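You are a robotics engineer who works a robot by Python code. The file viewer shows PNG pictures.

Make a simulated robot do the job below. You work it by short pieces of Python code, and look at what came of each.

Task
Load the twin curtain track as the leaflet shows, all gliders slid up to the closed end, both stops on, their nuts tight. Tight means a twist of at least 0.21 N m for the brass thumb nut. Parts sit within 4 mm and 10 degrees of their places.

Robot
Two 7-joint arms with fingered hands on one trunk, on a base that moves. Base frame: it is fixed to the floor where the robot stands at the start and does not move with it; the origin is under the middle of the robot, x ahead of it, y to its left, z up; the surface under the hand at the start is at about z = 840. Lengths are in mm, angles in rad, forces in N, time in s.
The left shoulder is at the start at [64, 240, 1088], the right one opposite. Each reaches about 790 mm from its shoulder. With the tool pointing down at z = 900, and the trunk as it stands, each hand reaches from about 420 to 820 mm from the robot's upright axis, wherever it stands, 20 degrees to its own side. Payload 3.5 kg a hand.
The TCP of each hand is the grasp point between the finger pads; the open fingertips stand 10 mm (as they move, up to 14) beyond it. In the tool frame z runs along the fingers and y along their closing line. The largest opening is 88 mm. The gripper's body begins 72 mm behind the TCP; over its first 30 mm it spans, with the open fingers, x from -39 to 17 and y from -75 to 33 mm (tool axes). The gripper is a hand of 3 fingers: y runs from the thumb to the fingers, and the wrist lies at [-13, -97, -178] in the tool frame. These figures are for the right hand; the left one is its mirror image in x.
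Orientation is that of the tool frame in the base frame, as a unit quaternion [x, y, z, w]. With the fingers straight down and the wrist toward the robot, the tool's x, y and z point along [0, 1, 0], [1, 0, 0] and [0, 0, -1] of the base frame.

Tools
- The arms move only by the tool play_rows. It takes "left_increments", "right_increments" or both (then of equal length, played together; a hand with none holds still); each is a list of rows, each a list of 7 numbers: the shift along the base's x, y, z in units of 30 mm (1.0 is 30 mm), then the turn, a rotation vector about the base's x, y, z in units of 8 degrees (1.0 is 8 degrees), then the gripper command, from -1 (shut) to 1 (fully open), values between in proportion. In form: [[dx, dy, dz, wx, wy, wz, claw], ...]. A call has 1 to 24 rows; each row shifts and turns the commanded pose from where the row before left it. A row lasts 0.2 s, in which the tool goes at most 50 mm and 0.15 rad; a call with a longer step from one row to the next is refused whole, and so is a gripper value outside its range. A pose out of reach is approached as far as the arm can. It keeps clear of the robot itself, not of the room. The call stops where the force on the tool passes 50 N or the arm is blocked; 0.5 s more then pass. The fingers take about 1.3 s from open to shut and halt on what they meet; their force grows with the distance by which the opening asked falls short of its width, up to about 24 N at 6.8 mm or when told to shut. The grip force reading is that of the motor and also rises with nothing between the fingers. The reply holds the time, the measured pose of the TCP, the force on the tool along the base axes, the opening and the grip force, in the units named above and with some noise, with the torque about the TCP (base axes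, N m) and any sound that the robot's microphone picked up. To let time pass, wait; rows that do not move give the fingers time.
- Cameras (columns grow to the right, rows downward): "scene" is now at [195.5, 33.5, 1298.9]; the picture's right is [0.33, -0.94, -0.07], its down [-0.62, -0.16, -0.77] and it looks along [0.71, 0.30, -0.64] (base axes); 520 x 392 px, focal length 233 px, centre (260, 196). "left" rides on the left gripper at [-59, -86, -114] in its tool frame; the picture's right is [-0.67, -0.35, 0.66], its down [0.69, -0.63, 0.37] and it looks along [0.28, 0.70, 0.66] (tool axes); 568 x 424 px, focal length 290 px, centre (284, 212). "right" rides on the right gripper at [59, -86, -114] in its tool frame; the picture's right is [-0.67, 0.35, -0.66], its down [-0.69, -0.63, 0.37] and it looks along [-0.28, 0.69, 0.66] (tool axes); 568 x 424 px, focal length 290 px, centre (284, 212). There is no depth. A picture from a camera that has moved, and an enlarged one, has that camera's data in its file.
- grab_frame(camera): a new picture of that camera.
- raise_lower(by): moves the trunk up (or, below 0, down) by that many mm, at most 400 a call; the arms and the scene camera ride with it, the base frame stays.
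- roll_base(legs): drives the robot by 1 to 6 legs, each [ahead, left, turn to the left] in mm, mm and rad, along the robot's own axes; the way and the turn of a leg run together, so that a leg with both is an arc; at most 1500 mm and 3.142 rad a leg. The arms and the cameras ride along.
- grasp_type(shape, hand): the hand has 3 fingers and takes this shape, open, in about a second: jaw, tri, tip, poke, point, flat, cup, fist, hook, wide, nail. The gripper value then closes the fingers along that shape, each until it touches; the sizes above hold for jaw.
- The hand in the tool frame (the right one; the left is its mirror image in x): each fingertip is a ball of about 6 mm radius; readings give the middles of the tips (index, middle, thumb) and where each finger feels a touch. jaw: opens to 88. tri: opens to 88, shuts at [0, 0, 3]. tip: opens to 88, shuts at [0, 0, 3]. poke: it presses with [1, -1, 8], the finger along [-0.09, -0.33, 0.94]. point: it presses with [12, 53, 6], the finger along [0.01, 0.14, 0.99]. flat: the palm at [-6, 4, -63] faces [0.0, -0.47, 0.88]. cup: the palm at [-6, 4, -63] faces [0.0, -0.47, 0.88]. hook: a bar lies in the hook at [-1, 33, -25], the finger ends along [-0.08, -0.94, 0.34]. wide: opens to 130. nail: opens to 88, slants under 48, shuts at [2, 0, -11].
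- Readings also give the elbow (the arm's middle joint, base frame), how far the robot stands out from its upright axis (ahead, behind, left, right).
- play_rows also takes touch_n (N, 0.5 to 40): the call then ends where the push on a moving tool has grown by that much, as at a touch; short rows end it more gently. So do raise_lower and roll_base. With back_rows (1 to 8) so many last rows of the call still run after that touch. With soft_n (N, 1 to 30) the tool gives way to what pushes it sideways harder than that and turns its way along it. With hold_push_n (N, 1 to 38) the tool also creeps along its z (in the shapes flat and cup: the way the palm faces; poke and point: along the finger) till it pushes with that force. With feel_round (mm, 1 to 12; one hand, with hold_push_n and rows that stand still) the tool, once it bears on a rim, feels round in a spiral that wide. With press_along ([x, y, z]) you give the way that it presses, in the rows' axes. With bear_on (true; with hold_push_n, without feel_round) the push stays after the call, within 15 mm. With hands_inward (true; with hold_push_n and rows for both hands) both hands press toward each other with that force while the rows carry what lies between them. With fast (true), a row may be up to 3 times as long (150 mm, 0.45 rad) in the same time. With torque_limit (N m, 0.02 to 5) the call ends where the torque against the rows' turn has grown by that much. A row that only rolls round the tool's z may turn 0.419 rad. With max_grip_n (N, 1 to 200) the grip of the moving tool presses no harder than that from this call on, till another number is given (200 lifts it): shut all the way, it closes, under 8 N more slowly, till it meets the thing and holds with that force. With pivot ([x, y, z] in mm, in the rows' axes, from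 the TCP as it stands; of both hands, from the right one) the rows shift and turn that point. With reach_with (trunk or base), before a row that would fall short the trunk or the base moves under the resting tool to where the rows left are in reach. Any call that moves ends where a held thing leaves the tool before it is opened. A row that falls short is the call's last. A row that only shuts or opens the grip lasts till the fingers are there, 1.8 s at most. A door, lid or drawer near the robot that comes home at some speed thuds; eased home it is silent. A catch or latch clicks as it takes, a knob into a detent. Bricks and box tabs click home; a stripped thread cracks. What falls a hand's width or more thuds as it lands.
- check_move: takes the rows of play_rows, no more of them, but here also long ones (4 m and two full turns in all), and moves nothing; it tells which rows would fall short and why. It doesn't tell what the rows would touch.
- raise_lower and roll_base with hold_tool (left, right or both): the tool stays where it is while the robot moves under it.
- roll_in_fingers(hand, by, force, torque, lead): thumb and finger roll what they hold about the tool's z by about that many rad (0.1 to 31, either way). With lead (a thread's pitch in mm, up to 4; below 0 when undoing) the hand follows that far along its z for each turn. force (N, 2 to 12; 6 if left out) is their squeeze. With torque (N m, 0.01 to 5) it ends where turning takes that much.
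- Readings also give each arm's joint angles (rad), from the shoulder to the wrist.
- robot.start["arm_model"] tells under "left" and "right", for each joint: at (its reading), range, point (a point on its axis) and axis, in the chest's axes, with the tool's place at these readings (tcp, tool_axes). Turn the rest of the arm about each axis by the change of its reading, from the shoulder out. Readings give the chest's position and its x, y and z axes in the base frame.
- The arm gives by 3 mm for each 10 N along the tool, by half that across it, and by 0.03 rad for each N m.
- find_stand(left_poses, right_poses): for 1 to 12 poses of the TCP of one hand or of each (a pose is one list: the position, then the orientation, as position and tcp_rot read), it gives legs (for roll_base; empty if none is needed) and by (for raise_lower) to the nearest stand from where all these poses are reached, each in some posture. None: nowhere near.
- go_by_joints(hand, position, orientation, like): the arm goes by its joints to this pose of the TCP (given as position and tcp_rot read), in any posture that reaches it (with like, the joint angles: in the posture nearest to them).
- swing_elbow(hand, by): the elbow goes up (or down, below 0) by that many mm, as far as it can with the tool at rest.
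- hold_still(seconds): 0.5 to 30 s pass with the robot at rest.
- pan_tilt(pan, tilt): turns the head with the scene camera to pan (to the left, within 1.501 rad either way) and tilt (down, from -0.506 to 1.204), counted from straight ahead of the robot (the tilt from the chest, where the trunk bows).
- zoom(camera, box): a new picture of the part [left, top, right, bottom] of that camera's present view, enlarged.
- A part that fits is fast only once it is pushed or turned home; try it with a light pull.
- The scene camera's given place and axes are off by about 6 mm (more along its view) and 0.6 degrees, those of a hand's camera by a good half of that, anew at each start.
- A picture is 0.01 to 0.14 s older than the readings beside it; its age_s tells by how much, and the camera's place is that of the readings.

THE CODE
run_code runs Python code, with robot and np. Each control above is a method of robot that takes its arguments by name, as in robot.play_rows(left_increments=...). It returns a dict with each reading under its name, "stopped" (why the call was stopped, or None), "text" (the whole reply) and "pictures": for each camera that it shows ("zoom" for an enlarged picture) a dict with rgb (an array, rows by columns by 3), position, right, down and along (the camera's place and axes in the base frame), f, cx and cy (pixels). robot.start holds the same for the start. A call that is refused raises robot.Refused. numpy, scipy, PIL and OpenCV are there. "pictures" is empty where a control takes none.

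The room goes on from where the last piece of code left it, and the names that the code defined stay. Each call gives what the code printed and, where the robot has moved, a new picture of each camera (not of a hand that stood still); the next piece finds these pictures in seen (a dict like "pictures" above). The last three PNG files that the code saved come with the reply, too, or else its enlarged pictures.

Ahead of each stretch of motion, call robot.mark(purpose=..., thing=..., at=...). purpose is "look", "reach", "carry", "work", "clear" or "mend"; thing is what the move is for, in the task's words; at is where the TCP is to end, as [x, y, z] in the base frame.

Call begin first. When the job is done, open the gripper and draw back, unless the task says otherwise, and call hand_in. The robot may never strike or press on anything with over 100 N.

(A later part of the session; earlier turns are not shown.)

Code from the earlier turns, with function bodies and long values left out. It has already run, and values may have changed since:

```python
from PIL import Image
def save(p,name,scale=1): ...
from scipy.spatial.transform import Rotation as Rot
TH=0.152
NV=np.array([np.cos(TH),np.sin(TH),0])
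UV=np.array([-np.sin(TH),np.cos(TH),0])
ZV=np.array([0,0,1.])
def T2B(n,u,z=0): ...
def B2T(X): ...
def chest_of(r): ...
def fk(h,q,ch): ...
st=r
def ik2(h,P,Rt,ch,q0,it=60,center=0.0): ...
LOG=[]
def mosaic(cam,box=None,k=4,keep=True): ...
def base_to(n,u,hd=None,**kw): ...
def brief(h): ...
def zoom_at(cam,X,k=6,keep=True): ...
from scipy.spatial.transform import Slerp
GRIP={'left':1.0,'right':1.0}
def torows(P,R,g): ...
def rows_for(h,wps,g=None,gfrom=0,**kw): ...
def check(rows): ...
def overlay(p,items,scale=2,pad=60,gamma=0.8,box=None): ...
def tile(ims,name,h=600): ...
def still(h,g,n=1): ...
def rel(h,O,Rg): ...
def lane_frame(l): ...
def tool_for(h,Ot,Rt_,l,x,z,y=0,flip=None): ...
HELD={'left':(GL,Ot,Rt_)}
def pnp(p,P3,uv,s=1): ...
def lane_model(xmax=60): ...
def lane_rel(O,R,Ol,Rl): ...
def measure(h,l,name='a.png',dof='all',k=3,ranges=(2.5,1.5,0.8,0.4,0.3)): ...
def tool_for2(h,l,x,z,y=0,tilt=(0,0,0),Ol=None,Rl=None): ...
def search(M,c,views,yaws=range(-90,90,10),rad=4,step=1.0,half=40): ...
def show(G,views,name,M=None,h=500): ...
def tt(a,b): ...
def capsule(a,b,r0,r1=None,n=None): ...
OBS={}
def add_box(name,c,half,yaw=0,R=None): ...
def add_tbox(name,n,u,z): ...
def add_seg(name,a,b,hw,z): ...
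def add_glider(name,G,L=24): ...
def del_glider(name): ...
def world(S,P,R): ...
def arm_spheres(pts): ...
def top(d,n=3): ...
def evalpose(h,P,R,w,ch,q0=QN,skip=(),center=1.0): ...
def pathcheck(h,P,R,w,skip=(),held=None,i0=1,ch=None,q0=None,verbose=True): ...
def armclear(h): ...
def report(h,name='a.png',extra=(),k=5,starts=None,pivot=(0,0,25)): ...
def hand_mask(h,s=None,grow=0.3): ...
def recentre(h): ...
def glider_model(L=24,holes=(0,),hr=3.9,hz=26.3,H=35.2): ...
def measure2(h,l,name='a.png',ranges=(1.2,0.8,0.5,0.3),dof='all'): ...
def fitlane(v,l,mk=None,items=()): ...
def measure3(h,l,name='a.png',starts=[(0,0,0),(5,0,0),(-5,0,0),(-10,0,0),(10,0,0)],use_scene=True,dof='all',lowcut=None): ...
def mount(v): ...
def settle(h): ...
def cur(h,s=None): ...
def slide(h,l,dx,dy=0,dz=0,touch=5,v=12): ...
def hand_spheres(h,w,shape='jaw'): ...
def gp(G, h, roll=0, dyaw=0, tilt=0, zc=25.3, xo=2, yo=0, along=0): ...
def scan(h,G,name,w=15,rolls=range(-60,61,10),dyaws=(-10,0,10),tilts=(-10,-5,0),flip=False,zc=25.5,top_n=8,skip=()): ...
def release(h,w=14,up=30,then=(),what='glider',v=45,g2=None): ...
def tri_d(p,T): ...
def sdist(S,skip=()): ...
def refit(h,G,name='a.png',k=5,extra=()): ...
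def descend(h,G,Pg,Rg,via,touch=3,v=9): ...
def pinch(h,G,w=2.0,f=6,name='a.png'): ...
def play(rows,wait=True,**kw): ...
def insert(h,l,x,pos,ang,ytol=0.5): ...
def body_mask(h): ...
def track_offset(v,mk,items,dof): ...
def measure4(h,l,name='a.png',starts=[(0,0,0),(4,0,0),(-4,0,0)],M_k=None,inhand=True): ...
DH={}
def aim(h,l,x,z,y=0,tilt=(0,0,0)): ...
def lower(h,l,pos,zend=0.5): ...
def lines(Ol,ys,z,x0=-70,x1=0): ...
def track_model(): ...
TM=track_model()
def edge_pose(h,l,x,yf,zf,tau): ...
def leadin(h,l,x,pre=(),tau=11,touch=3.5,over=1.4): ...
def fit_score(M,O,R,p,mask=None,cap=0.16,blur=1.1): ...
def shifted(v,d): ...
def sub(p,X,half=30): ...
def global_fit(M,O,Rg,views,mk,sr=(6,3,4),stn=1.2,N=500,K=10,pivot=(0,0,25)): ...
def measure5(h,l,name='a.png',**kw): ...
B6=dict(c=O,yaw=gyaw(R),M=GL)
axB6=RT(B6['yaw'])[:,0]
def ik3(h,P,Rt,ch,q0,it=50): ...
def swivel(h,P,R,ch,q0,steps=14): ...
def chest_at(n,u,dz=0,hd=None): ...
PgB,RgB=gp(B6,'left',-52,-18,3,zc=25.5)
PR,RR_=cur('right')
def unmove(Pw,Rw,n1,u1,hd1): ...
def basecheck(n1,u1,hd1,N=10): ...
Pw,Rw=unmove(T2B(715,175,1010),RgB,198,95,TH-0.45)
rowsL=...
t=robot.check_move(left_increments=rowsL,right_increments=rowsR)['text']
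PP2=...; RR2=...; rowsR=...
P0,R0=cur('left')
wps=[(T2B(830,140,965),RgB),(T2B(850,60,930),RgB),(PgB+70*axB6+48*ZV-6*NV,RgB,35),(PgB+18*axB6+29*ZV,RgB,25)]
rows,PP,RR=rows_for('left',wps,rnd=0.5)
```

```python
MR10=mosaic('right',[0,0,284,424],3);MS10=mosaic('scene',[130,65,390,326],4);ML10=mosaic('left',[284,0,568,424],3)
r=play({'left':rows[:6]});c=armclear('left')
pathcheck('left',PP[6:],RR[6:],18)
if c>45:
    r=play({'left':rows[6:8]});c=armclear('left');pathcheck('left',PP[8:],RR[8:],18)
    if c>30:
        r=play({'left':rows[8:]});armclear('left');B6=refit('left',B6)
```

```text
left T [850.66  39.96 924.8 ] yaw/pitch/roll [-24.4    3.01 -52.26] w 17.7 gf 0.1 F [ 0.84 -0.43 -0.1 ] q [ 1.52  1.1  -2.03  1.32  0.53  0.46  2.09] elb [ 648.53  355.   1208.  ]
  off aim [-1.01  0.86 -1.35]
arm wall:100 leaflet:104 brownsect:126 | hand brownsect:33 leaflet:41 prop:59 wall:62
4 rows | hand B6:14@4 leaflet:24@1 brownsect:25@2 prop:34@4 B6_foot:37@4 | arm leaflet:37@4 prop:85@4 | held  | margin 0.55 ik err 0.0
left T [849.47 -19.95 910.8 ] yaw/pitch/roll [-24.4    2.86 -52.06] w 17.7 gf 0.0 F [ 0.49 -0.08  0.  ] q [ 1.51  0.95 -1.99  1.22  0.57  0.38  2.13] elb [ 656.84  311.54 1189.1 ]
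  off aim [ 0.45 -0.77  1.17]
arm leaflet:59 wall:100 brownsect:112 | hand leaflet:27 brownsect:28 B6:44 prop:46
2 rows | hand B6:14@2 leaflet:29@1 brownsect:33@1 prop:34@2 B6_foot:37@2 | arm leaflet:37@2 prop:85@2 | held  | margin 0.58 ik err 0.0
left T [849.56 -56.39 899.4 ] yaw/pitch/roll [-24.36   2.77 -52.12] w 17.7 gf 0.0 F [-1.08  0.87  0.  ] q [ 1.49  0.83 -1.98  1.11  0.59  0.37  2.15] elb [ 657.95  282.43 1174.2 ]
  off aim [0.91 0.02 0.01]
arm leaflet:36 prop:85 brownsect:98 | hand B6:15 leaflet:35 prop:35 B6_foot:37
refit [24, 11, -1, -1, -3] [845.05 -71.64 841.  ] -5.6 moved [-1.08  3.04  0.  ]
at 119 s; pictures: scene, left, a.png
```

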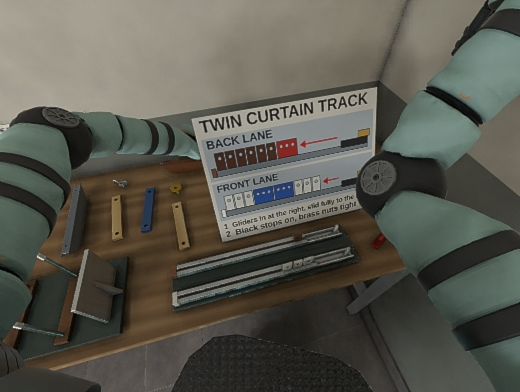

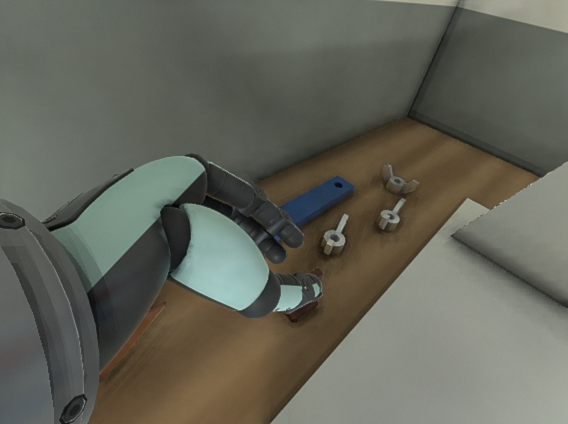

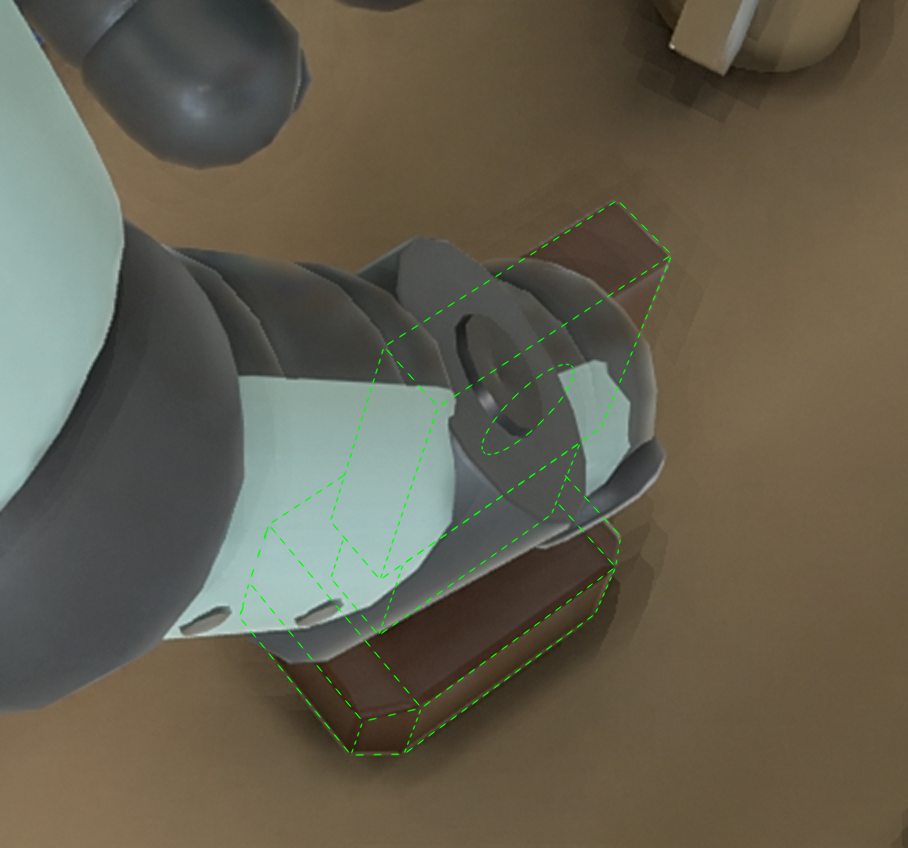

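```python
add_glider('B6',B6)
PgB,RgB=gp(B6,'left',-52,-18,3,zc=25.3,along=1.0)
rows=descend('left',B6,PgB,RgB,[7*axB6+15*ZV])
r=play({'left':rows},touch_n=3);armclear('left');print(st['left_fingertips'],st.get('left_touch'))
def report(h,name='a.png',k=5,**kw):
    M,Ot,Rt_=HELD[h];P,R=cur(h);O,Rg=P+R@Ot,R@Rt_;z=zoom_at(h,O+Rg@M.P.mean(0),k=k);mk=hand_mask(h)
    O2,R2=global_fit(M,O,Rg,[z],mk,**kw)
    Image.fromarray(overlay(z,[(M,O2,R2)],pad=100)).save(name)
    O2,R2=rel(h,O2,R2);HELD[h]=(M,O2,R2)
    print('tips in part frame',((np.array(st[h+'_fingertips'])-O2)@R2).round(1).tolist(),'normal in tool',R2[:,1])
if not r['stopped']: pinch('left',B6,w=0.6,f=7)
```

```text
tips at grasp [[7.7, 13.4, 29.8], [-0.8, 15.6, 18.7], [-4.1, -14.1, 27.6]]
5 rows | hand B6:5@4 B6_foot:9@5 table:13@5 brownsect:15@5 prop:18@5 | arm leaflet:31@5 prop:66@5 | held  | margin 0.58 ik err 0.0
left T [845.51 -69.63 869.3 ] yaw/pitch/roll [-23.58   2.92 -51.79] w 17.7 gf 0.1 F [-0.89  0.14 -0.6 ] q [ 1.42  0.76 -1.94  1.03  0.61  0.35  2.13] elb [ 654.87  266.31 1150.3 ]
  off aim [-0.27 -1.55 -1.49]
arm leaflet:30 prop:66 brownsect:76 | hand B6:5 B6_foot:8 table:12 brownsect:15
[[-4.7, 14.4, 3.0], [9.4, 14.4, 2.9], [-0.1, -15.3, 3.1]] None
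tips before [[9.3, 13.3, 28.2], [0.7, 15.5, 17.2], [-2.6, -14.2, 26.2]]
left T [845.31 -69.6  869.3 ] yaw/pitch/roll [-23.58   2.92 -51.79] w 0.7 gf 6.7 F [0.08 0.49 0.9 ] q [ 1.42  0.76 -1.94  1.03  0.61  0.34  2.13] elb [ 654.33  266.7  1149.3 ]
  off aim [-0.13  0.14  0.12]
[[-4.7, 6.5, 3.2], [8.1, 6.9, 2.9], [0.2, -6.1, 1.8]] [[-4.6, 3.1, 2.8], [9.4, 2.5, 2.8], [0.0, -3.0, 2.4]]
scores [46, 44, 19, 17, 11, 9, 7]
tips in part frame [[3.6, 8.3, 28.5], [-4.8, 8.6, 18.8], [0.3, -4.4, 24.8]] normal in tool [0.  1.  0.1]
at 123 s; pictures: scene, left, a.png
```

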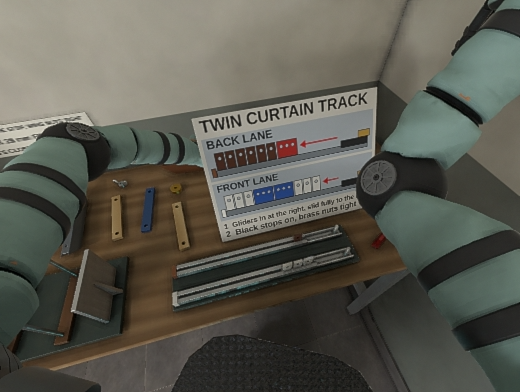

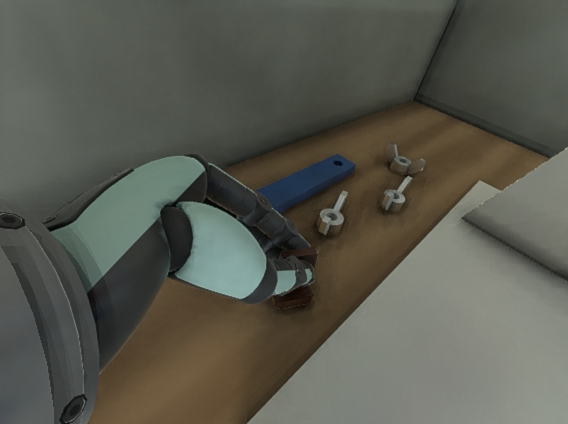

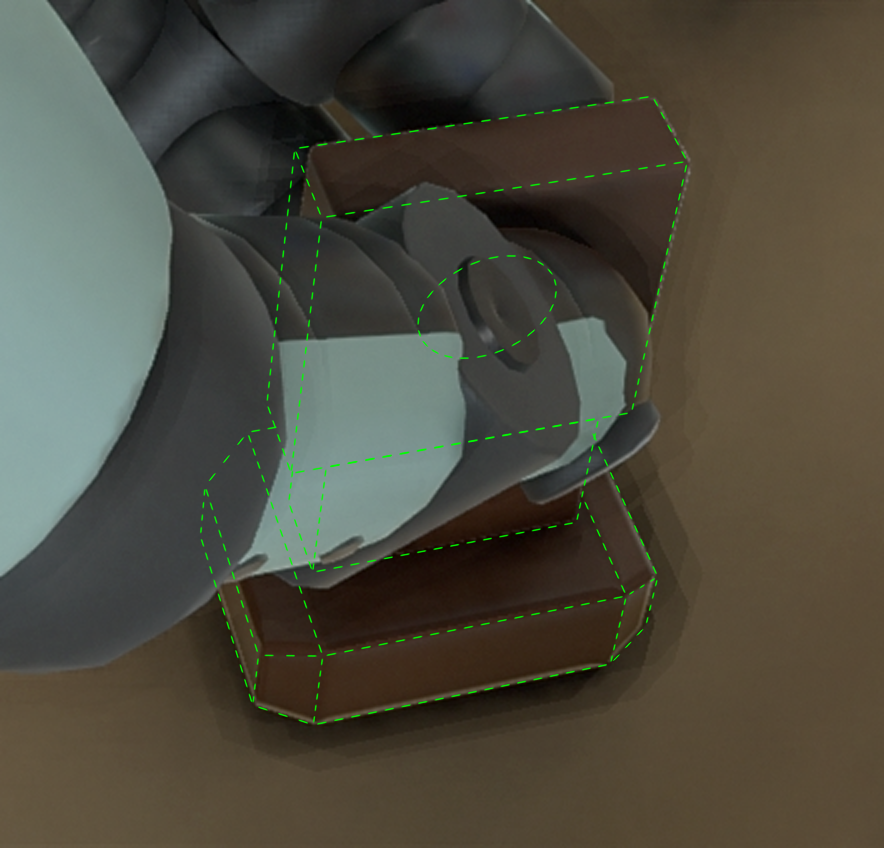

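```python
del_glider('B6');DH['left']=np.zeros(3)
Ph,Rh=edge_pose('left','B',-22,-6.6,14.5,10)
P0,R0=cur('left');Rm=Slerp([0,1],Rot.from_matrix([R0,Rh]))
wps=[(P0+T2B(0,10,18),R0,15),(P0+T2B(3,70,45),R0,40),(T2B(845,90,945),R0),(T2B(800,165,980),R0),(T2B(700,175,1000),Rm(0.3).as_matrix()),(T2B(610,90,990),Rm(0.7).as_matrix()),(T2B(575,-30,960),Rh),(Ph+T2B(0,12,35),Rh),(Ph,Rh,25)]
rows,PP,RR=rows_for('left',wps,rnd=0.5)
pathcheck('left',PP,RR,6,held=HELD['left'])
t=robot.check_move(left_increments=rows[:24])['text'];print(t)
```

```text
20 rows | hand table:15@1 trackB:15@20 gB:16@20 brownsect:17@1 prop:18@1 | arm jigplate:-55@16 post0:-27@15 | held table:3@1 trackB:4@20 gB:8@19 | margin 0.01 ik err 57.7
left hand would fall short: row 13, 14, 15 (row 13: joint 4 at its end (1 is at the shoulder); short by 40.0 mm and 0.07 rad; another posture of the arm reaches the last pose; with reach_with the robot looks for a place from which the rows are in reach)
left fingertips at the last pose, as now bent (base frame): [[590.0, -45.0, 899.0], [587.0, -36.0, 888.0], [577.0, -44.0, 897.0]]
at 123 s; pictures: scene
```

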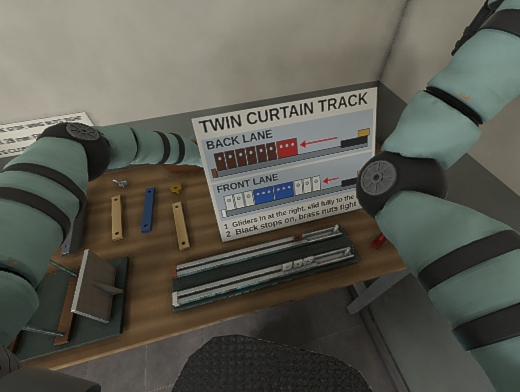

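```python
import inspect
m=mosaic('scene',k=3,keep=False);save(m,'a.png')
brief('left');brief('right')
```

```text
left T [846.1  -71.42 868.31] yaw/pitch/roll [-23.6    3.08 -51.77] w 0.7 gf 6.7 F [0.08 0.49 0.9 ] q [ 1.42  0.76 -1.94  1.03  0.61  0.34  2.13] elb [ 654.33  266.7  1149.3 ]
right T [ 607.02 -335.38 1216.7 ] yaw/pitch/roll [-25.54   0.07  -0.09] w 87.5 gf 0.1 F [ 0.49 -0.08  0.4 ] q [ 1.64 -0.21  0.86  1.67  1.11  2.79  1.35] elb [ 455.07 -143.16 1165.7 ]
at 123 s; pictures: a.png
```

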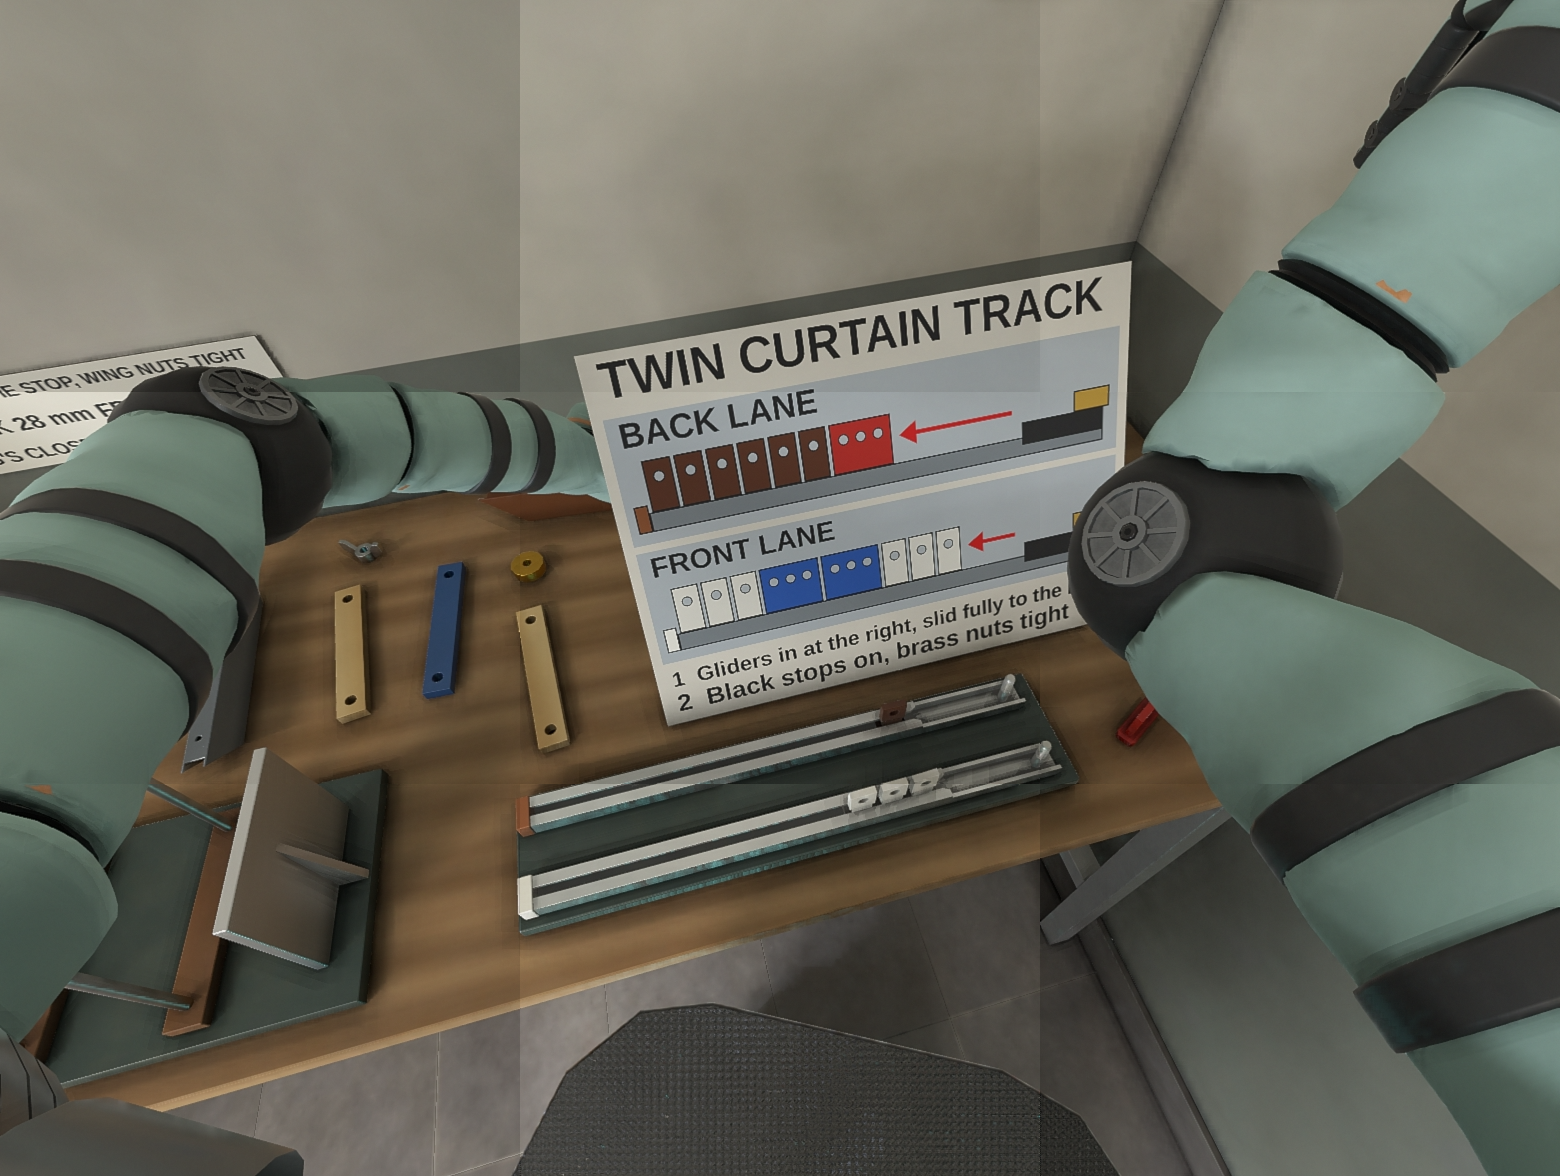

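```python
h='left';P0,R0=cur(h)
wps=[(P0+T2B(0,10,18),R0,18),(P0+T2B(3,70,45),R0,35),(T2B(845,90,945),R0,45),(T2B(800,165,980),R0,45),(T2B(715,175,1010),R0,45)]
rows,P,R=rows_for(h,wps)
pathcheck(h,P,R,1,held=HELD[h],i0=2)
print(check({h:rows}))
print(GRIP)
```

```text
11 rows | hand brownsect:22@4 leaflet:24@4 prop:25@2 table:27@2 bluebar2:39@2 | arm leaflet:36@2 prop:76@2 | held table:15@2 brownsect:24@4 leafbase:25@2 | margin 0.45 ik err 0.0
every row is in reach
left fingertips at the last pose, as now bent (base frame): [[685.0, 275.0, 1013.0], [688.0, 283.0, 1002.0], [674.0, 282.0, 1010.0]]
{'left': -0.9863636363636363, 'right': 1.0}
at 123 s; pictures: scene
```

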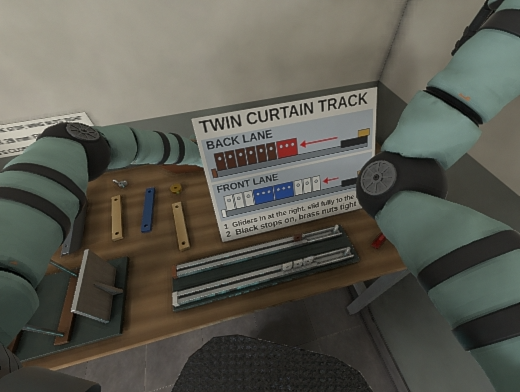

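```python
robot.mark(purpose='carry',thing='brown glider',at=[float(x) for x in P[-1]])
r=play({h:rows})
brief('left');armclear('left')
basecheck(174,-48,TH)
# where would the hand be after the base move
x,y,h0=st['robot x, y, heading'];Rz=Rot.from_euler('z',TH-h0).as_matrix()
for hh in('left','right'):
    Pc,Rc=cur(hh);print(hh,B2T(T2B(174,-48)+Rz@(Pc-np.array([x,y,0]))))
```

```text
left T [ 715.29  175.32 1010.3 ] yaw/pitch/roll [-23.51   3.13 -51.82] w 0.0 gf 7.2 F [-0.4   0.06  0.3 ] q [ 1.86  1.84 -2.27  2.07  0.06  0.31  2.39] elb [ 520.12  516.6  1279.7 ]
  off aim [-0.17 -1.01 -0.67]
left T [ 714.83  173.99 1009.33] yaw/pitch/roll [-23.42   2.99 -51.99] w 0.0 gf 7.2 F [-0.4   0.06  0.3 ] q [ 1.86  1.84 -2.27  2.07  0.06  0.31  2.39] elb [ 520.12  516.6  1279.7 ]
arm post1:129 jigplate:131 post3:182 | hand leaflet:68 jigplate:127 post1:129 prop:151
left during base move: leaflet:68 jigplate:74 post1:93 post0:93
right during base move: leaflet:101 prop:155 sidewall:162 wall:172
left [ 600.69  249.63 1009.33]
right [ 724.16 -255.86 1216.7 ]
at 125 s; pictures: scene, left
```

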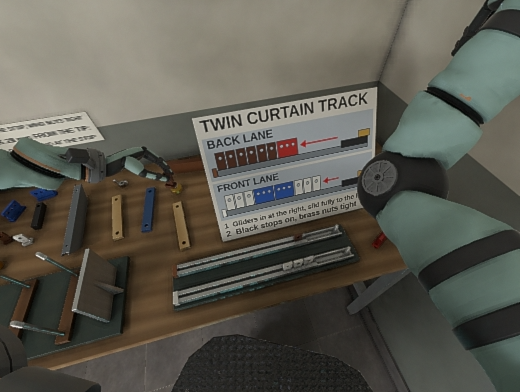

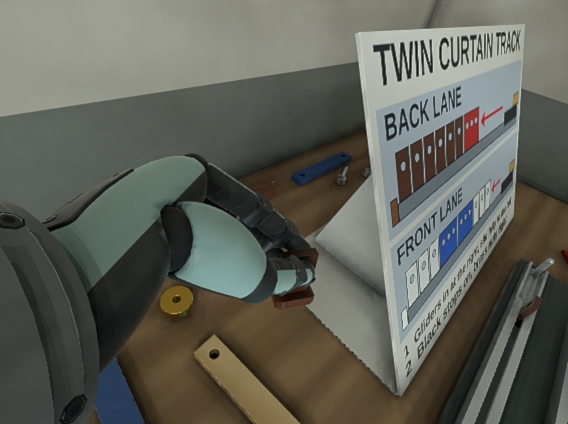

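```python
MS20=mosaic('scene',box=[0,150,130,290],k=6,keep=False);save(MS20,'a.png')
robot.mark(purpose='carry',thing='brown glider',at=[float(x) for x in T2B(600,250,1009)])
r=base_to(174,-48)
settle('left');brief('left');armclear('left');armclear('right')
report('left','b.png')
```

```text
base [173.31 -45.47] 0.152 out [616.0, 263.0, 594.0, 318.0]
left T [ 602.7   251.32 1010.45] yaw/pitch/roll [  2.11   3.07 -51.81] w 0.0 gf 6.7 F [-0.05 -0.3   0.3 ] q [ 1.86  1.84 -2.27  2.07  0.06  0.32  2.39] elb [ 277.77  475.93 1277.3 ]
arm post0:98 jigplate:120 post1:133 | hand jigplate:75 post0:95 post1:100 trackB:140
arm leaflet:196 prop:201 sidewall:206 | hand leaflet:102 prop:156 wall:173 sidewall:228
scores [61, 61, 61, 58, 57, 57, 57]
tips in part frame [[3.6, 6.2, 31.5], [-7.0, 6.1, 19.8], [0.5, -5.9, 26.5]] normal in tool [0.01 0.99 0.1 ]
at 127 s; pictures: scene, right, left, a.png, b.png
```

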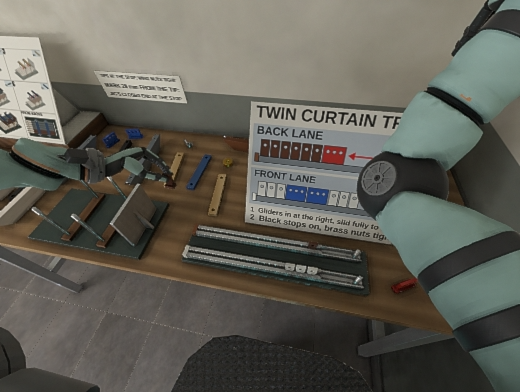

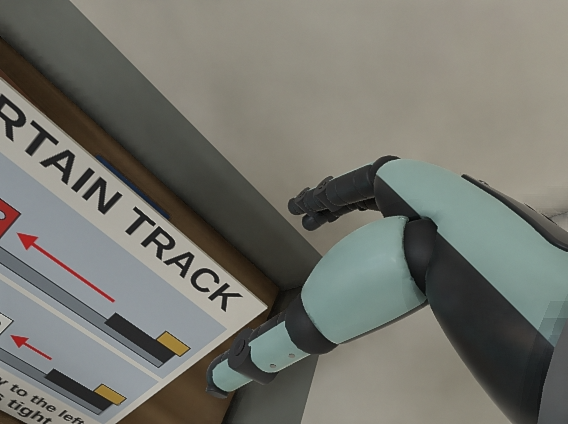

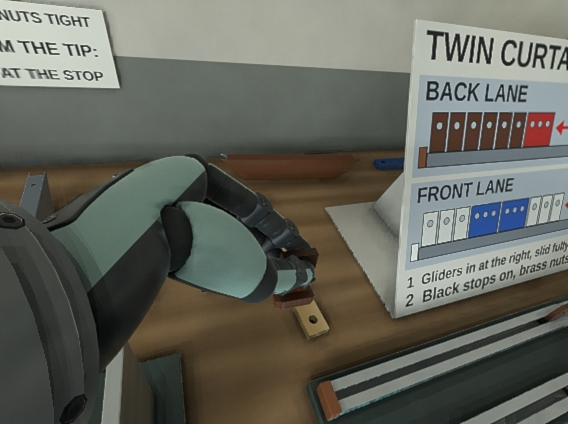

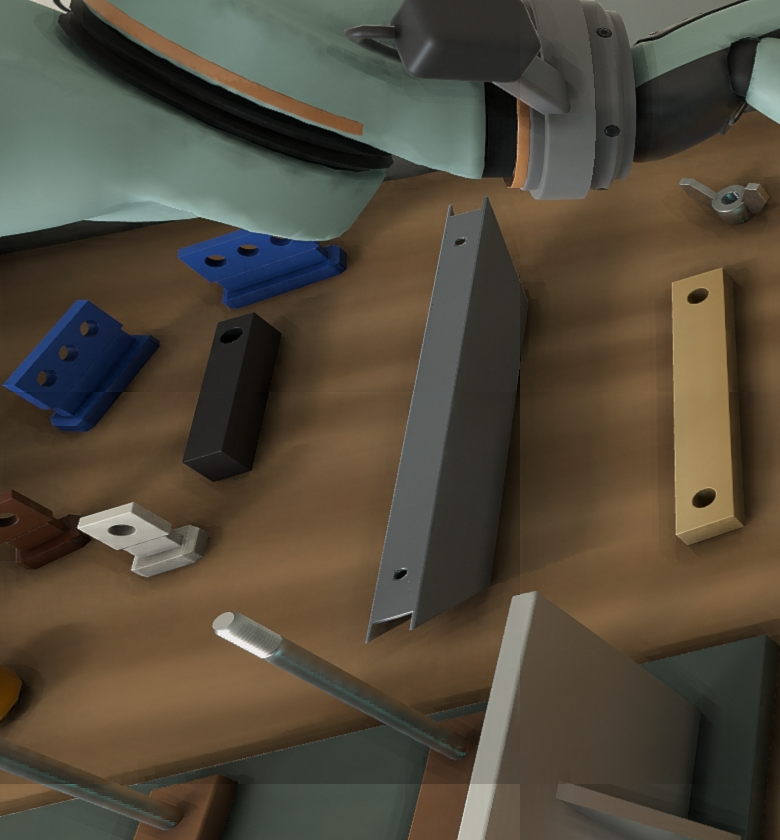

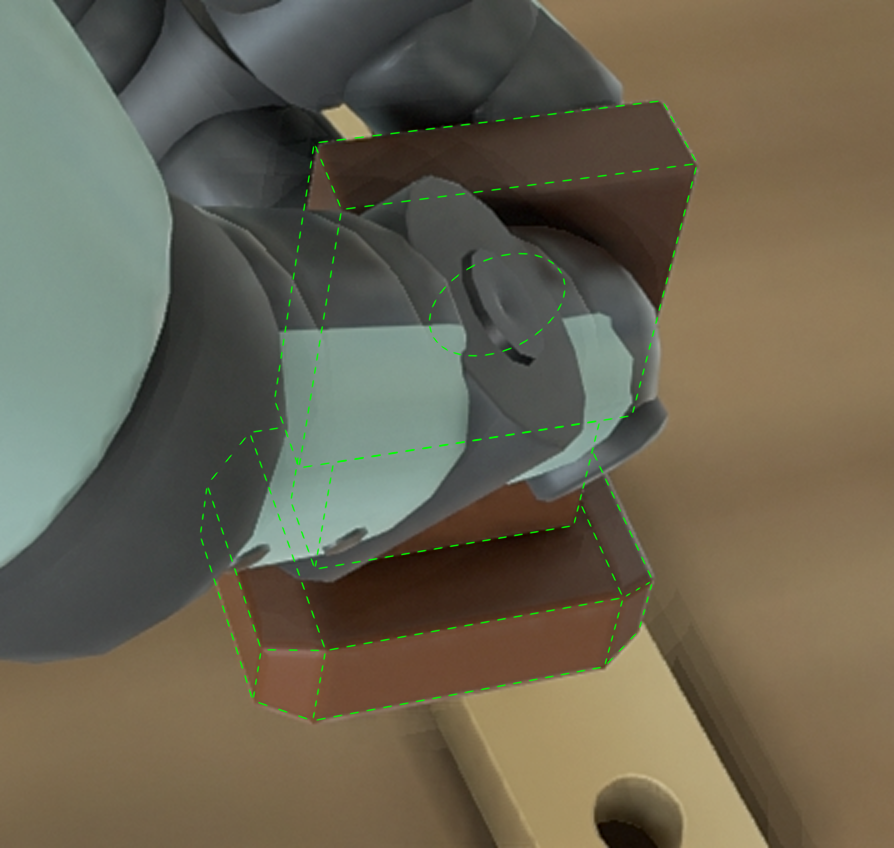

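```python
h='left';l='B';DH[h]=np.zeros(3)
Ph,Rh=edge_pose(h,l,-22,-6.6,14.5,10)
print(B2T(Ph))
P0,R0=cur(h)
wps=[(T2B(570,90,985),Rh,45),(Ph+T2B(-3,25,45),Rh,40),(Ph+T2B(0,0,12),Rh,20),(Ph,Rh,12)]
rows,P,R=rows_for(h,wps)
pathcheck(h,P,R,1,held=HELD[h])
print(check({h:rows}))
print({k:B2T(OBS[k][0]) for k in('gF','gB')},OBS['gF'][1],OBS['gB'][1])
```

```text
[ 567.83 -127.16  899.15]
13 rows | hand gB:13@13 trackB:18@13 gF:40@13 table:43@13 leaflet:44@13 | arm jigplate:20@10 post0:46@9 | held trackB:4@13 gB:8@11 table:29@13 | margin 0.09 ik err 0.0
every row is in reach
left fingertips at the last pose, as now bent (base frame): [[588.0, -45.0, 901.0], [585.0, -35.0, 890.0], [575.0, -43.0, 898.0]]
{'gF': array([504., -60., 879.]), 'gB': array([564., -86., 879.])} [ 4. 40. 13.] [ 4. 14. 13.]
at 127 s; pictures: scene
```

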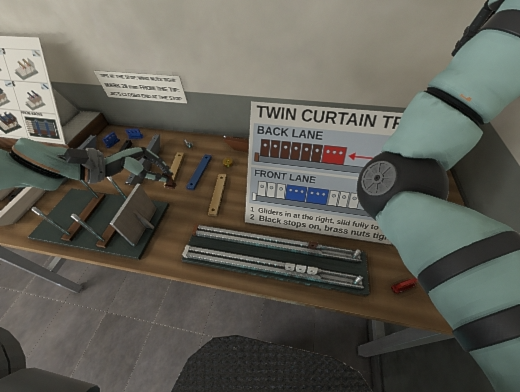

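```python
def armtrace(h,P,R,center=0.0,ch=None,q0=None):
    ch=ch or chest_of(st);q=np.array(st[h+'_joint angles'] if q0 is None else q0)
    for i in range(1,len(P)):
        q,e,pts=ik2(h,P[i],R[i].as_matrix(),ch,q,it=25,center=center)
        print(i,B2T(P[i]).round(),q.round(2),round(e,1),top(sdist(arm_spheres(pts)),2),'elb',B2T(pts[3]).round())
armtrace(h,P,R)
for s in LOG[-60:]:
    p=B2T(s['left_position'])
    if abs(p[1]+127)<12 and p[2]<905: print(p,s['left_joint angles'],B2T(s['left_elbow']),s['robot x, y, heading'])
```

```text
1 [ 598.  230. 1007.] [ 1.8   1.79 -2.22  2.12  0.21  0.22  2.31] 0.1 post0:99 jigplate:109 elb [ 289.  475. 1278.]
2 [ 590.  188. 1000.] [ 1.48  1.76 -1.85  2.24  0.48  0.01  2.18] 0.1 jigplate:102 post0:113 elb [ 301.  477. 1263.]
3 [581. 145. 994.] [ 1.03  1.67 -1.34  2.33  0.6  -0.23  2.2 ] 0.0 jigplate:106 post0:131 elb [ 313.  480. 1227.]
4 [573. 103. 987.] [ 0.95  1.54 -1.22  2.4   0.56 -0.47  2.36] 0.0 jigplate:118 post0:136 elb [ 337.  475. 1196.]
5 [569.  63. 979.] [ 0.95  1.38 -1.2   2.42  0.55 -0.67  2.45] 0.0 jigplate:117 post0:123 elb [ 367.  461. 1163.]
6 [568.  25. 971.] [ 0.96  1.22 -1.21  2.41  0.56 -0.84  2.52] 0.0 jigplate:103 post0:104 elb [ 396.  439. 1132.]
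7 [567. -13. 963.] [ 0.98  1.06 -1.22  2.37  0.56 -0.99  2.57] 0.0 jigplate:81 post0:83 elb [ 422.  410. 1103.]
8 [566. -51. 955.] [ 0.99  0.91 -1.24  2.32  0.56 -1.11  2.62] 0.0 post0:62 jigplate:64 elb [ 444.  376. 1078.]
9 [565. -88. 947.] [ 1.    0.76 -1.26  2.25  0.55 -1.2   2.65] 0.0 jigplate:46 post0:61 elb [ 459.  340. 1058.]
10 [ 566. -110.  934.] [ 1.    0.68 -1.28  2.18  0.51 -1.21  2.66] 0.0 jigplate:34 post0:68 elb [ 464.  318. 1044.]
11 [ 567. -121.  919.] [ 0.98  0.63 -1.3   2.12  0.47 -1.19  2.65] 0.0 jigplate:29 post0:73 elb [ 463.  307. 1033.]
12 [ 568. -127.  905.] [ 0.96  0.6  -1.31  2.08  0.43 -1.17  2.65] 0.0 jigplate:26 post0:76 elb [ 460.  301. 1025.]
13 [ 568. -127.  899.] [ 0.95  0.6  -1.32  2.07  0.41 -1.15  2.65] 0.1 jigplate:24 post0:76 elb [ 458.  300. 1022.]
[ 505.91 -124.34  894.6 ] [0.935, -0.091, -1.639, 1.564, 0.852, -2.499, 1.443] [ 418.07  100.05 1054.8 ] [179.0, -21.3, 0.153]
[ 502.79 -123.55  879.7 ] [0.852, -0.079, -1.693, 1.543, 0.602, -2.41, 1.381] [ 405.23  110.01 1038.  ] [179.0, -21.3, 0.153]
[ 507.99 -131.23  899.7 ] [0.197, 0.321, -0.937, 1.981, 0.225, -0.897, 1.6] [265.98 262.96 967.3 ] [179.0, -21.3, 0.153]
[ 506.93 -128.24  890.5 ] [0.169, 0.344, -0.939, 1.948, 0.161, -0.75, 1.573] [256.86 266.78 968.  ] [179.0, -21.3, 0.153]
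[ 505.73 -126.84  890.2 ] [0.187, 0.367, -0.944, 1.946, 0.209, -0.733, 1.569] [260.93 272.23 972.4 ] [179.0, -21.3, 0.153]
[ 505.38 -127.8   893.3 ] [0.155, 0.325, -0.908, 1.965, 0.25, -0.836, 1.628] [253.01 259.48 964.6 ] [179.0, -21.3, 0.153]
[ 507.21 -125.75  882.  ] [0.152, 0.325, -0.911, 1.93, 0.234, -0.792, 1.616] [250.4  262.92 969.6 ] [179.0, -21.3, 0.153]
[ 566.2  -129.63  895.5 ] [0.679, 0.499, -1.126, 2.101, 0.278, -1.196, 2.19] [402.58 286.85 958.4 ] [179.0, -21.3, 0.153]
[ 566.33 -126.81  893.1 ] [0.712, 0.538, -1.133, 2.087, 0.33, -1.112, 2.152] [412.17 301.26 967.3 ] [179.0, -21.3, 0.153]
[ 564.34 -127.22  894.5 ] [0.695, 0.511, -1.122, 2.101, 0.335, -1.192, 2.176] [405.42 290.87 961.7 ] [179.0, -21.3, 0.153]
[ 564.67 -127.06  894.8 ] [0.754, 0.536, -1.108, 2.086, 0.534, -1.185, 2.194] [422.92 291.53 978.6 ] [179.0, -21.3, 0.153]
[ 561.75 -126.31  896.5 ] [0.681, 0.508, -1.126, 2.11, 0.305, -1.196, 2.192] [404.93 291.65 958.5 ] [179.0, -21.3, 0.153]
[ 565.11 -126.83  894.4 ] [0.682, 0.511, -1.124, 2.1, 0.302, -1.18, 2.189] [405.31 292.81 961.  ] [179.0, -21.3, 0.153]
[ 565.2  -127.55  890.6 ] [0.677, 0.508, -1.126, 2.091, 0.293, -1.171, 2.183] [403.11 286.37 958.3 ] [179.0, -21.3, 0.153]
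[ 564.76 -126.47  890.8 ] [0.67, 0.508, -1.122, 2.094, 0.29, -1.171, 2.18] [403.33 291.09 961.5 ] [179.0, -21.3, 0.153]
[ 563.97 -125.04  883.9 ] [0.634, 0.513, -1.127, 2.072, 0.19, -1.077, 2.143] [391.49 295.02 951.1 ] [179.0, -21.3, 0.153]
[ 509.19 -127.37  897.6 ] [0.707, 0.531, -1.237, 2.241, 0.393, -1.375, 2.548] [411.19 294.23 963.  ] [179.0, -21.3, 0.153]
[ 504.4  -127.54  885.8 ] [0.656, 0.504, -1.304, 2.231, 0.19, -1.415, 2.58] [391.74 289.42 949.8 ] [179.0, -21.3, 0.153]
[ 505.57 -118.62  884.4 ] [0.693, 0.579, -1.316, 2.241, 0.195, -1.29, 2.536] [401.   311.57 963.8 ] [179.0, -21.3, 0.153]
[ 505.68 -118.53  884.4 ] [0.693, 0.579, -1.316, 2.241, 0.195, -1.29, 2.536] [403.42 308.88 971.5 ] [179.0, -21.3, 0.153]
at 127 s; pictures: none, as the robot has not moved
```

```python
robot.mark(purpose='carry',thing='brown glider',at=[float(x) for x in aim(h,l,22,0)[0]])
r=play({h:rows});armclear(h)
measure5(h,l)
```

```text
left T [ 568.63 -126.96  901.1 ] yaw/pitch/roll [  4.6    5.55 -52.23] w 0.0 gf 7.0 F [-0.13 -0.18 -0.4 ] q [ 0.9   0.59 -1.27  2.09  0.42 -1.18  2.59] elb [ 450.54  301.46 1009.9 ]
  off aim [-0.88  0.06  1.09]
arm jigplate:20 post0:74 gF:85 | hand gB:13 trackB:19 gF:40 table:44
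scores [122, 122, 122, 122, 122, 122, 122]
track seen [-1.51  0.73  0.3 ] [0.   0.29 0.  ] | part in lane [-21.34   0.77  15.4 ] [10.    0.13 -0.12]
at 131 s; pictures: scene, left, a.png
```

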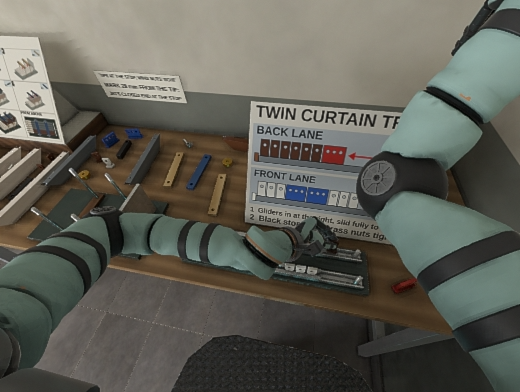

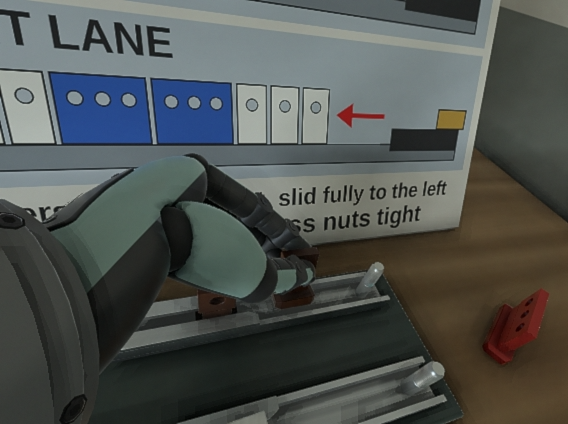

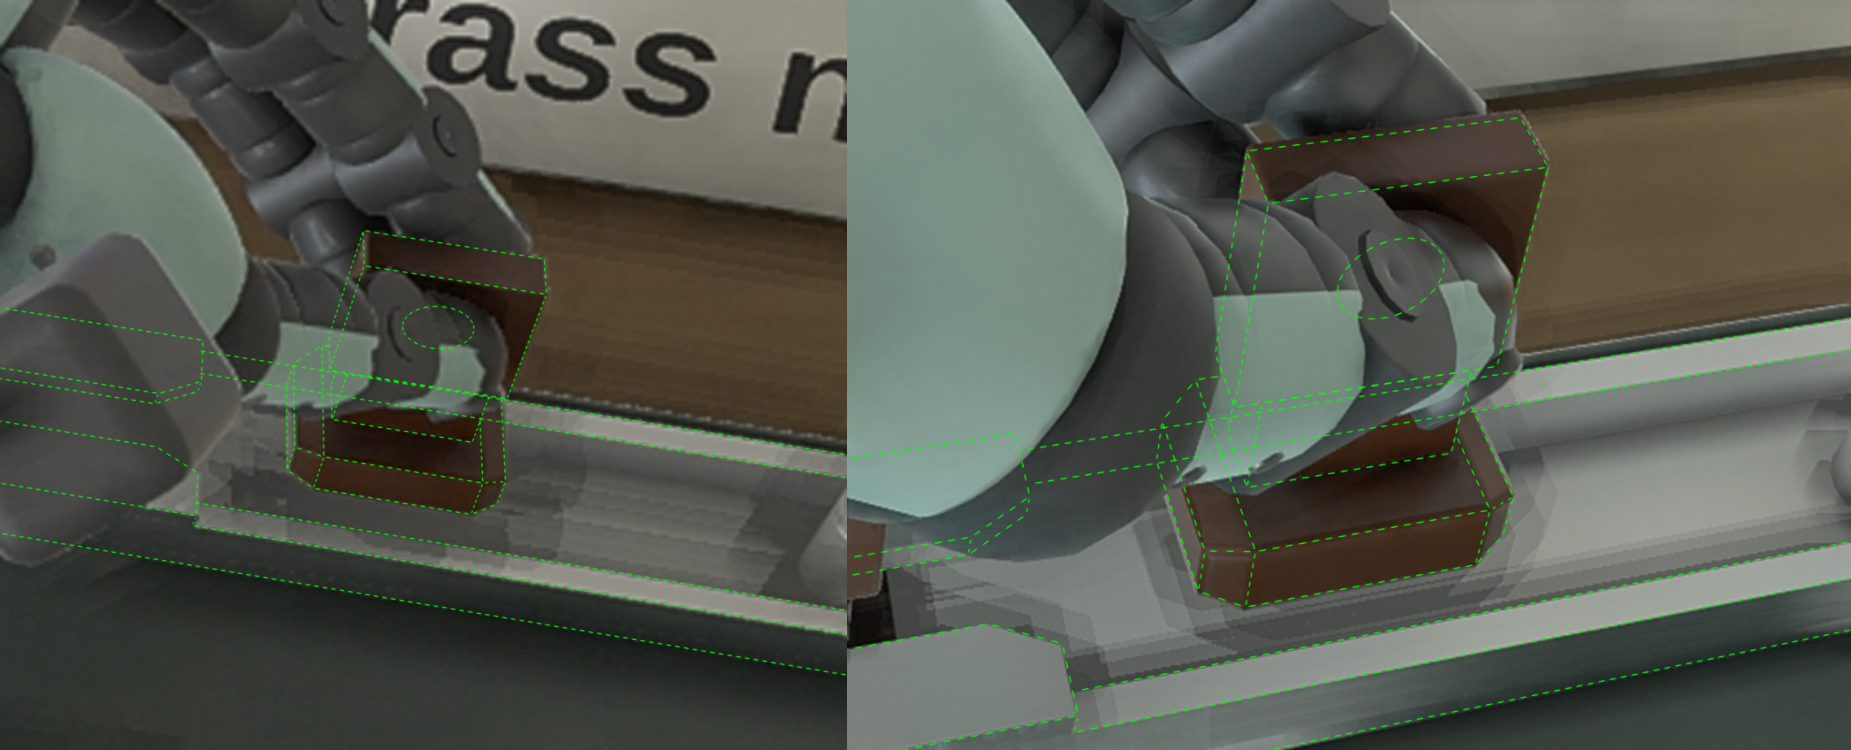

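```python
r=leadin(h,l,-22,pre=[edge_pose(h,l,-22,-6.6,11.5,9)]);armclear(h)
def inlane(h,l):
    M,Ot,Rt_=HELD[h];P,R=cur(h);Ol,Rl=lane_frame(l);return lane_rel(P+R@Ot,R@Rt_,Ol+DH.get(h,0),Rl)
def look(h,l,name='a.png'):
    M,Ot,Rt_=HELD[h];P,R=cur(h);O,Rg=P+R@Ot,R@Rt_;Ol,Rl=lane_frame(l);cen=O+Rg@M.P.mean(0)
    zA=zoom_at(h,cen,k=4.5 if M.L<30 else 3);zs=zoom_at('scene',cen,k=6);F=lane_frame('F')[0]+DH.get(h,0)
    tile([overlay(zs,[(M,O,Rg)],scale=4,box=[130,80,390,310]),overlay(zA,[(M,O,Rg),(TM,F,Rl)],box=[0,0,568,424])],name,750)
    print('in lane',inlane(h,l),'F',B2T(st[h+'_ft_force']),'gf',st[h+'_grasp_force'])
look(h,l)
P0,R0=cur(h);rows,P,R=rows_for(h,[(P0+44*UV,R0,12)]);pathcheck(h,P,R,1)
```

```text
left T [ 563.67 -126.31  885.6 ] yaw/pitch/roll [  4.83  -4.27 -52.83] w 0.0 gf 7.6 F [ 0.79 -0.12 -0.2 ] q [ 0.81  0.56 -1.31  2.07  0.12 -1.16  2.59] elb [427.26 300.07 985.2 ]
  off aim [ 1.56  0.75 -0.71]
arm jigplate:24 gF:64 trackF:64 | hand trackB:5 gB:9 gF:18 table:30
in lane (array([-21.28,  -1.67,  -0.2 ]), array([0.02, 0.05, 0.16])) F [ 0.79 -0.12 -0.2 ] gf 7.6
5 rows | hand gB:-4@5 trackB:5@1 gF:18@1 table:30@1 trackF:33@2 | arm jigplate:27@1 trackF:60@1 | held  | margin 0.38 ik err 0.0
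at 133 s; pictures: scene, left, a.png
```

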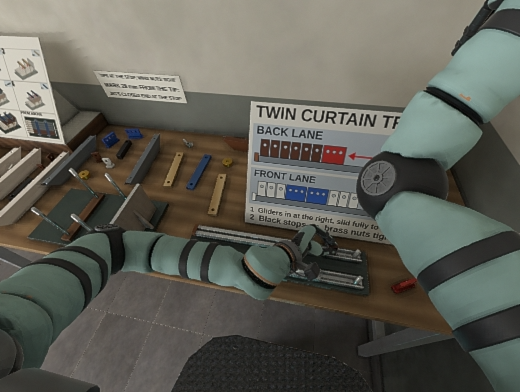

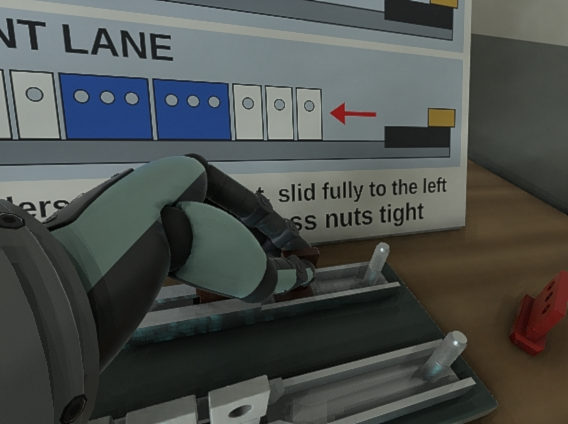

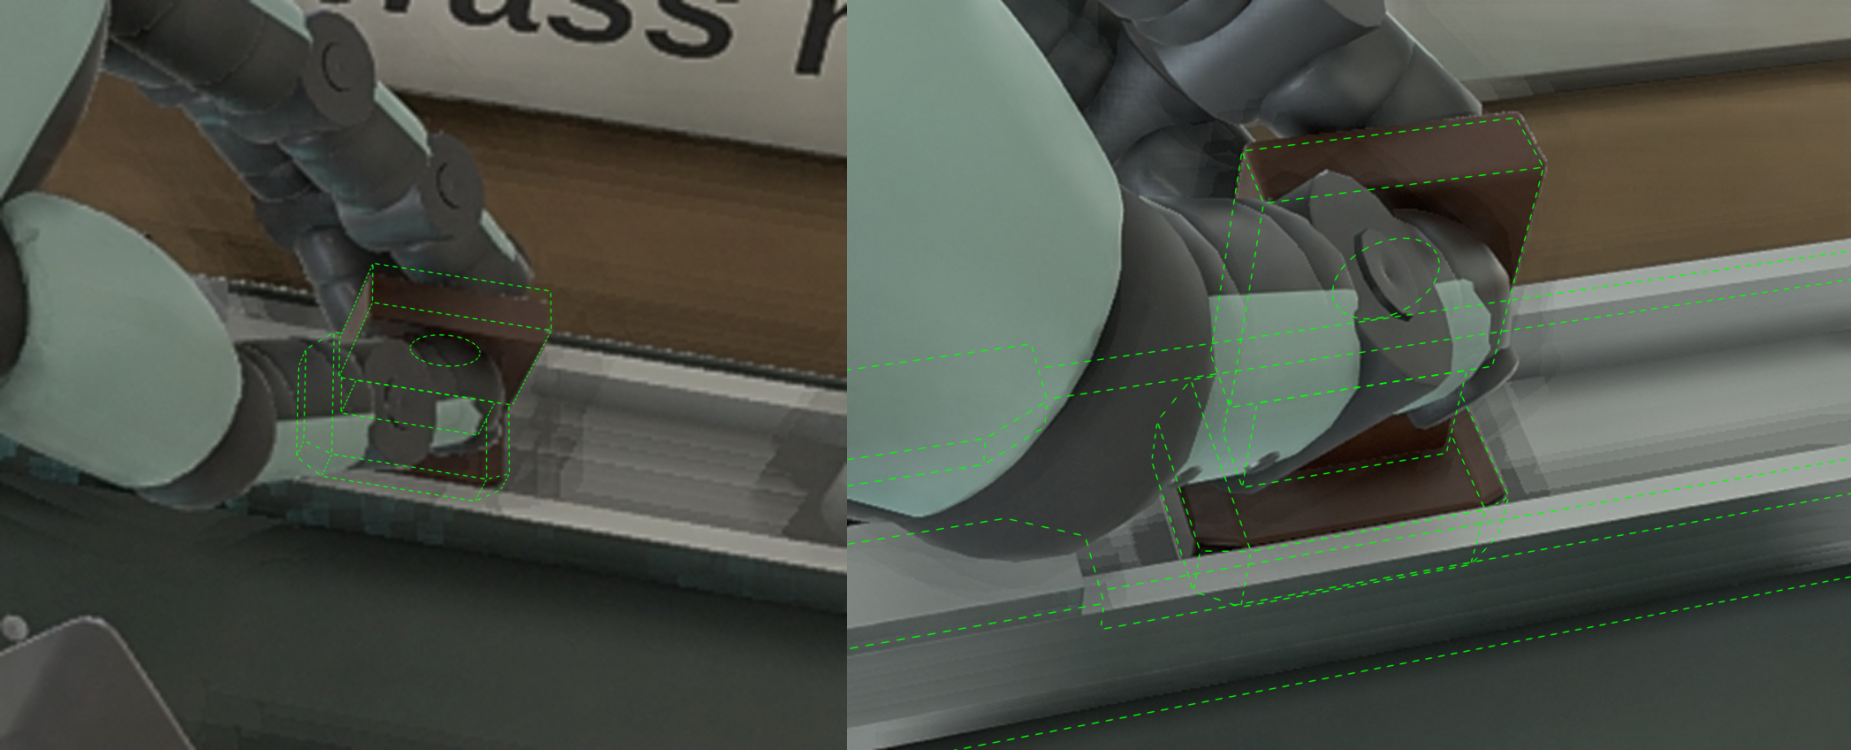

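```python
robot.mark(purpose='work',thing='brown glider',at=[float(x) for x in cur(h)[0]+44*UV])
r=slide(h,l,44,dy=0.3,dz=-0.8,touch=5);armclear(h);look(h,l)
```

```text
STOPPED: stopped in row 5 (left hand): the force on the tool changed by as much as was asked; the commanded pose now lies on the row's line, as far along as the tool got
left T [ 563.68 -103.14  884.5 ] yaw/pitch/roll [  4.95  -4.31 -52.81] w 0.1 gf 7.2 F [ 1.87 -0.99 -0.8 ] q [ 0.74  0.63 -1.27  2.12  0.11 -1.11  2.53] elb [414.47 322.26 984.3 ]
arm jigplate:29 trackF:68 post0:69 | hand gB:-4 trackB:5 gF:22 table:30
in lane (array([ 3.37, -0.77, -0.18]), array([ 0.15, -0.12,  0.29])) F [ 1.87 -0.99 -0.8 ] gf 7.2
at 135 s; pictures: scene, left, a.png
```

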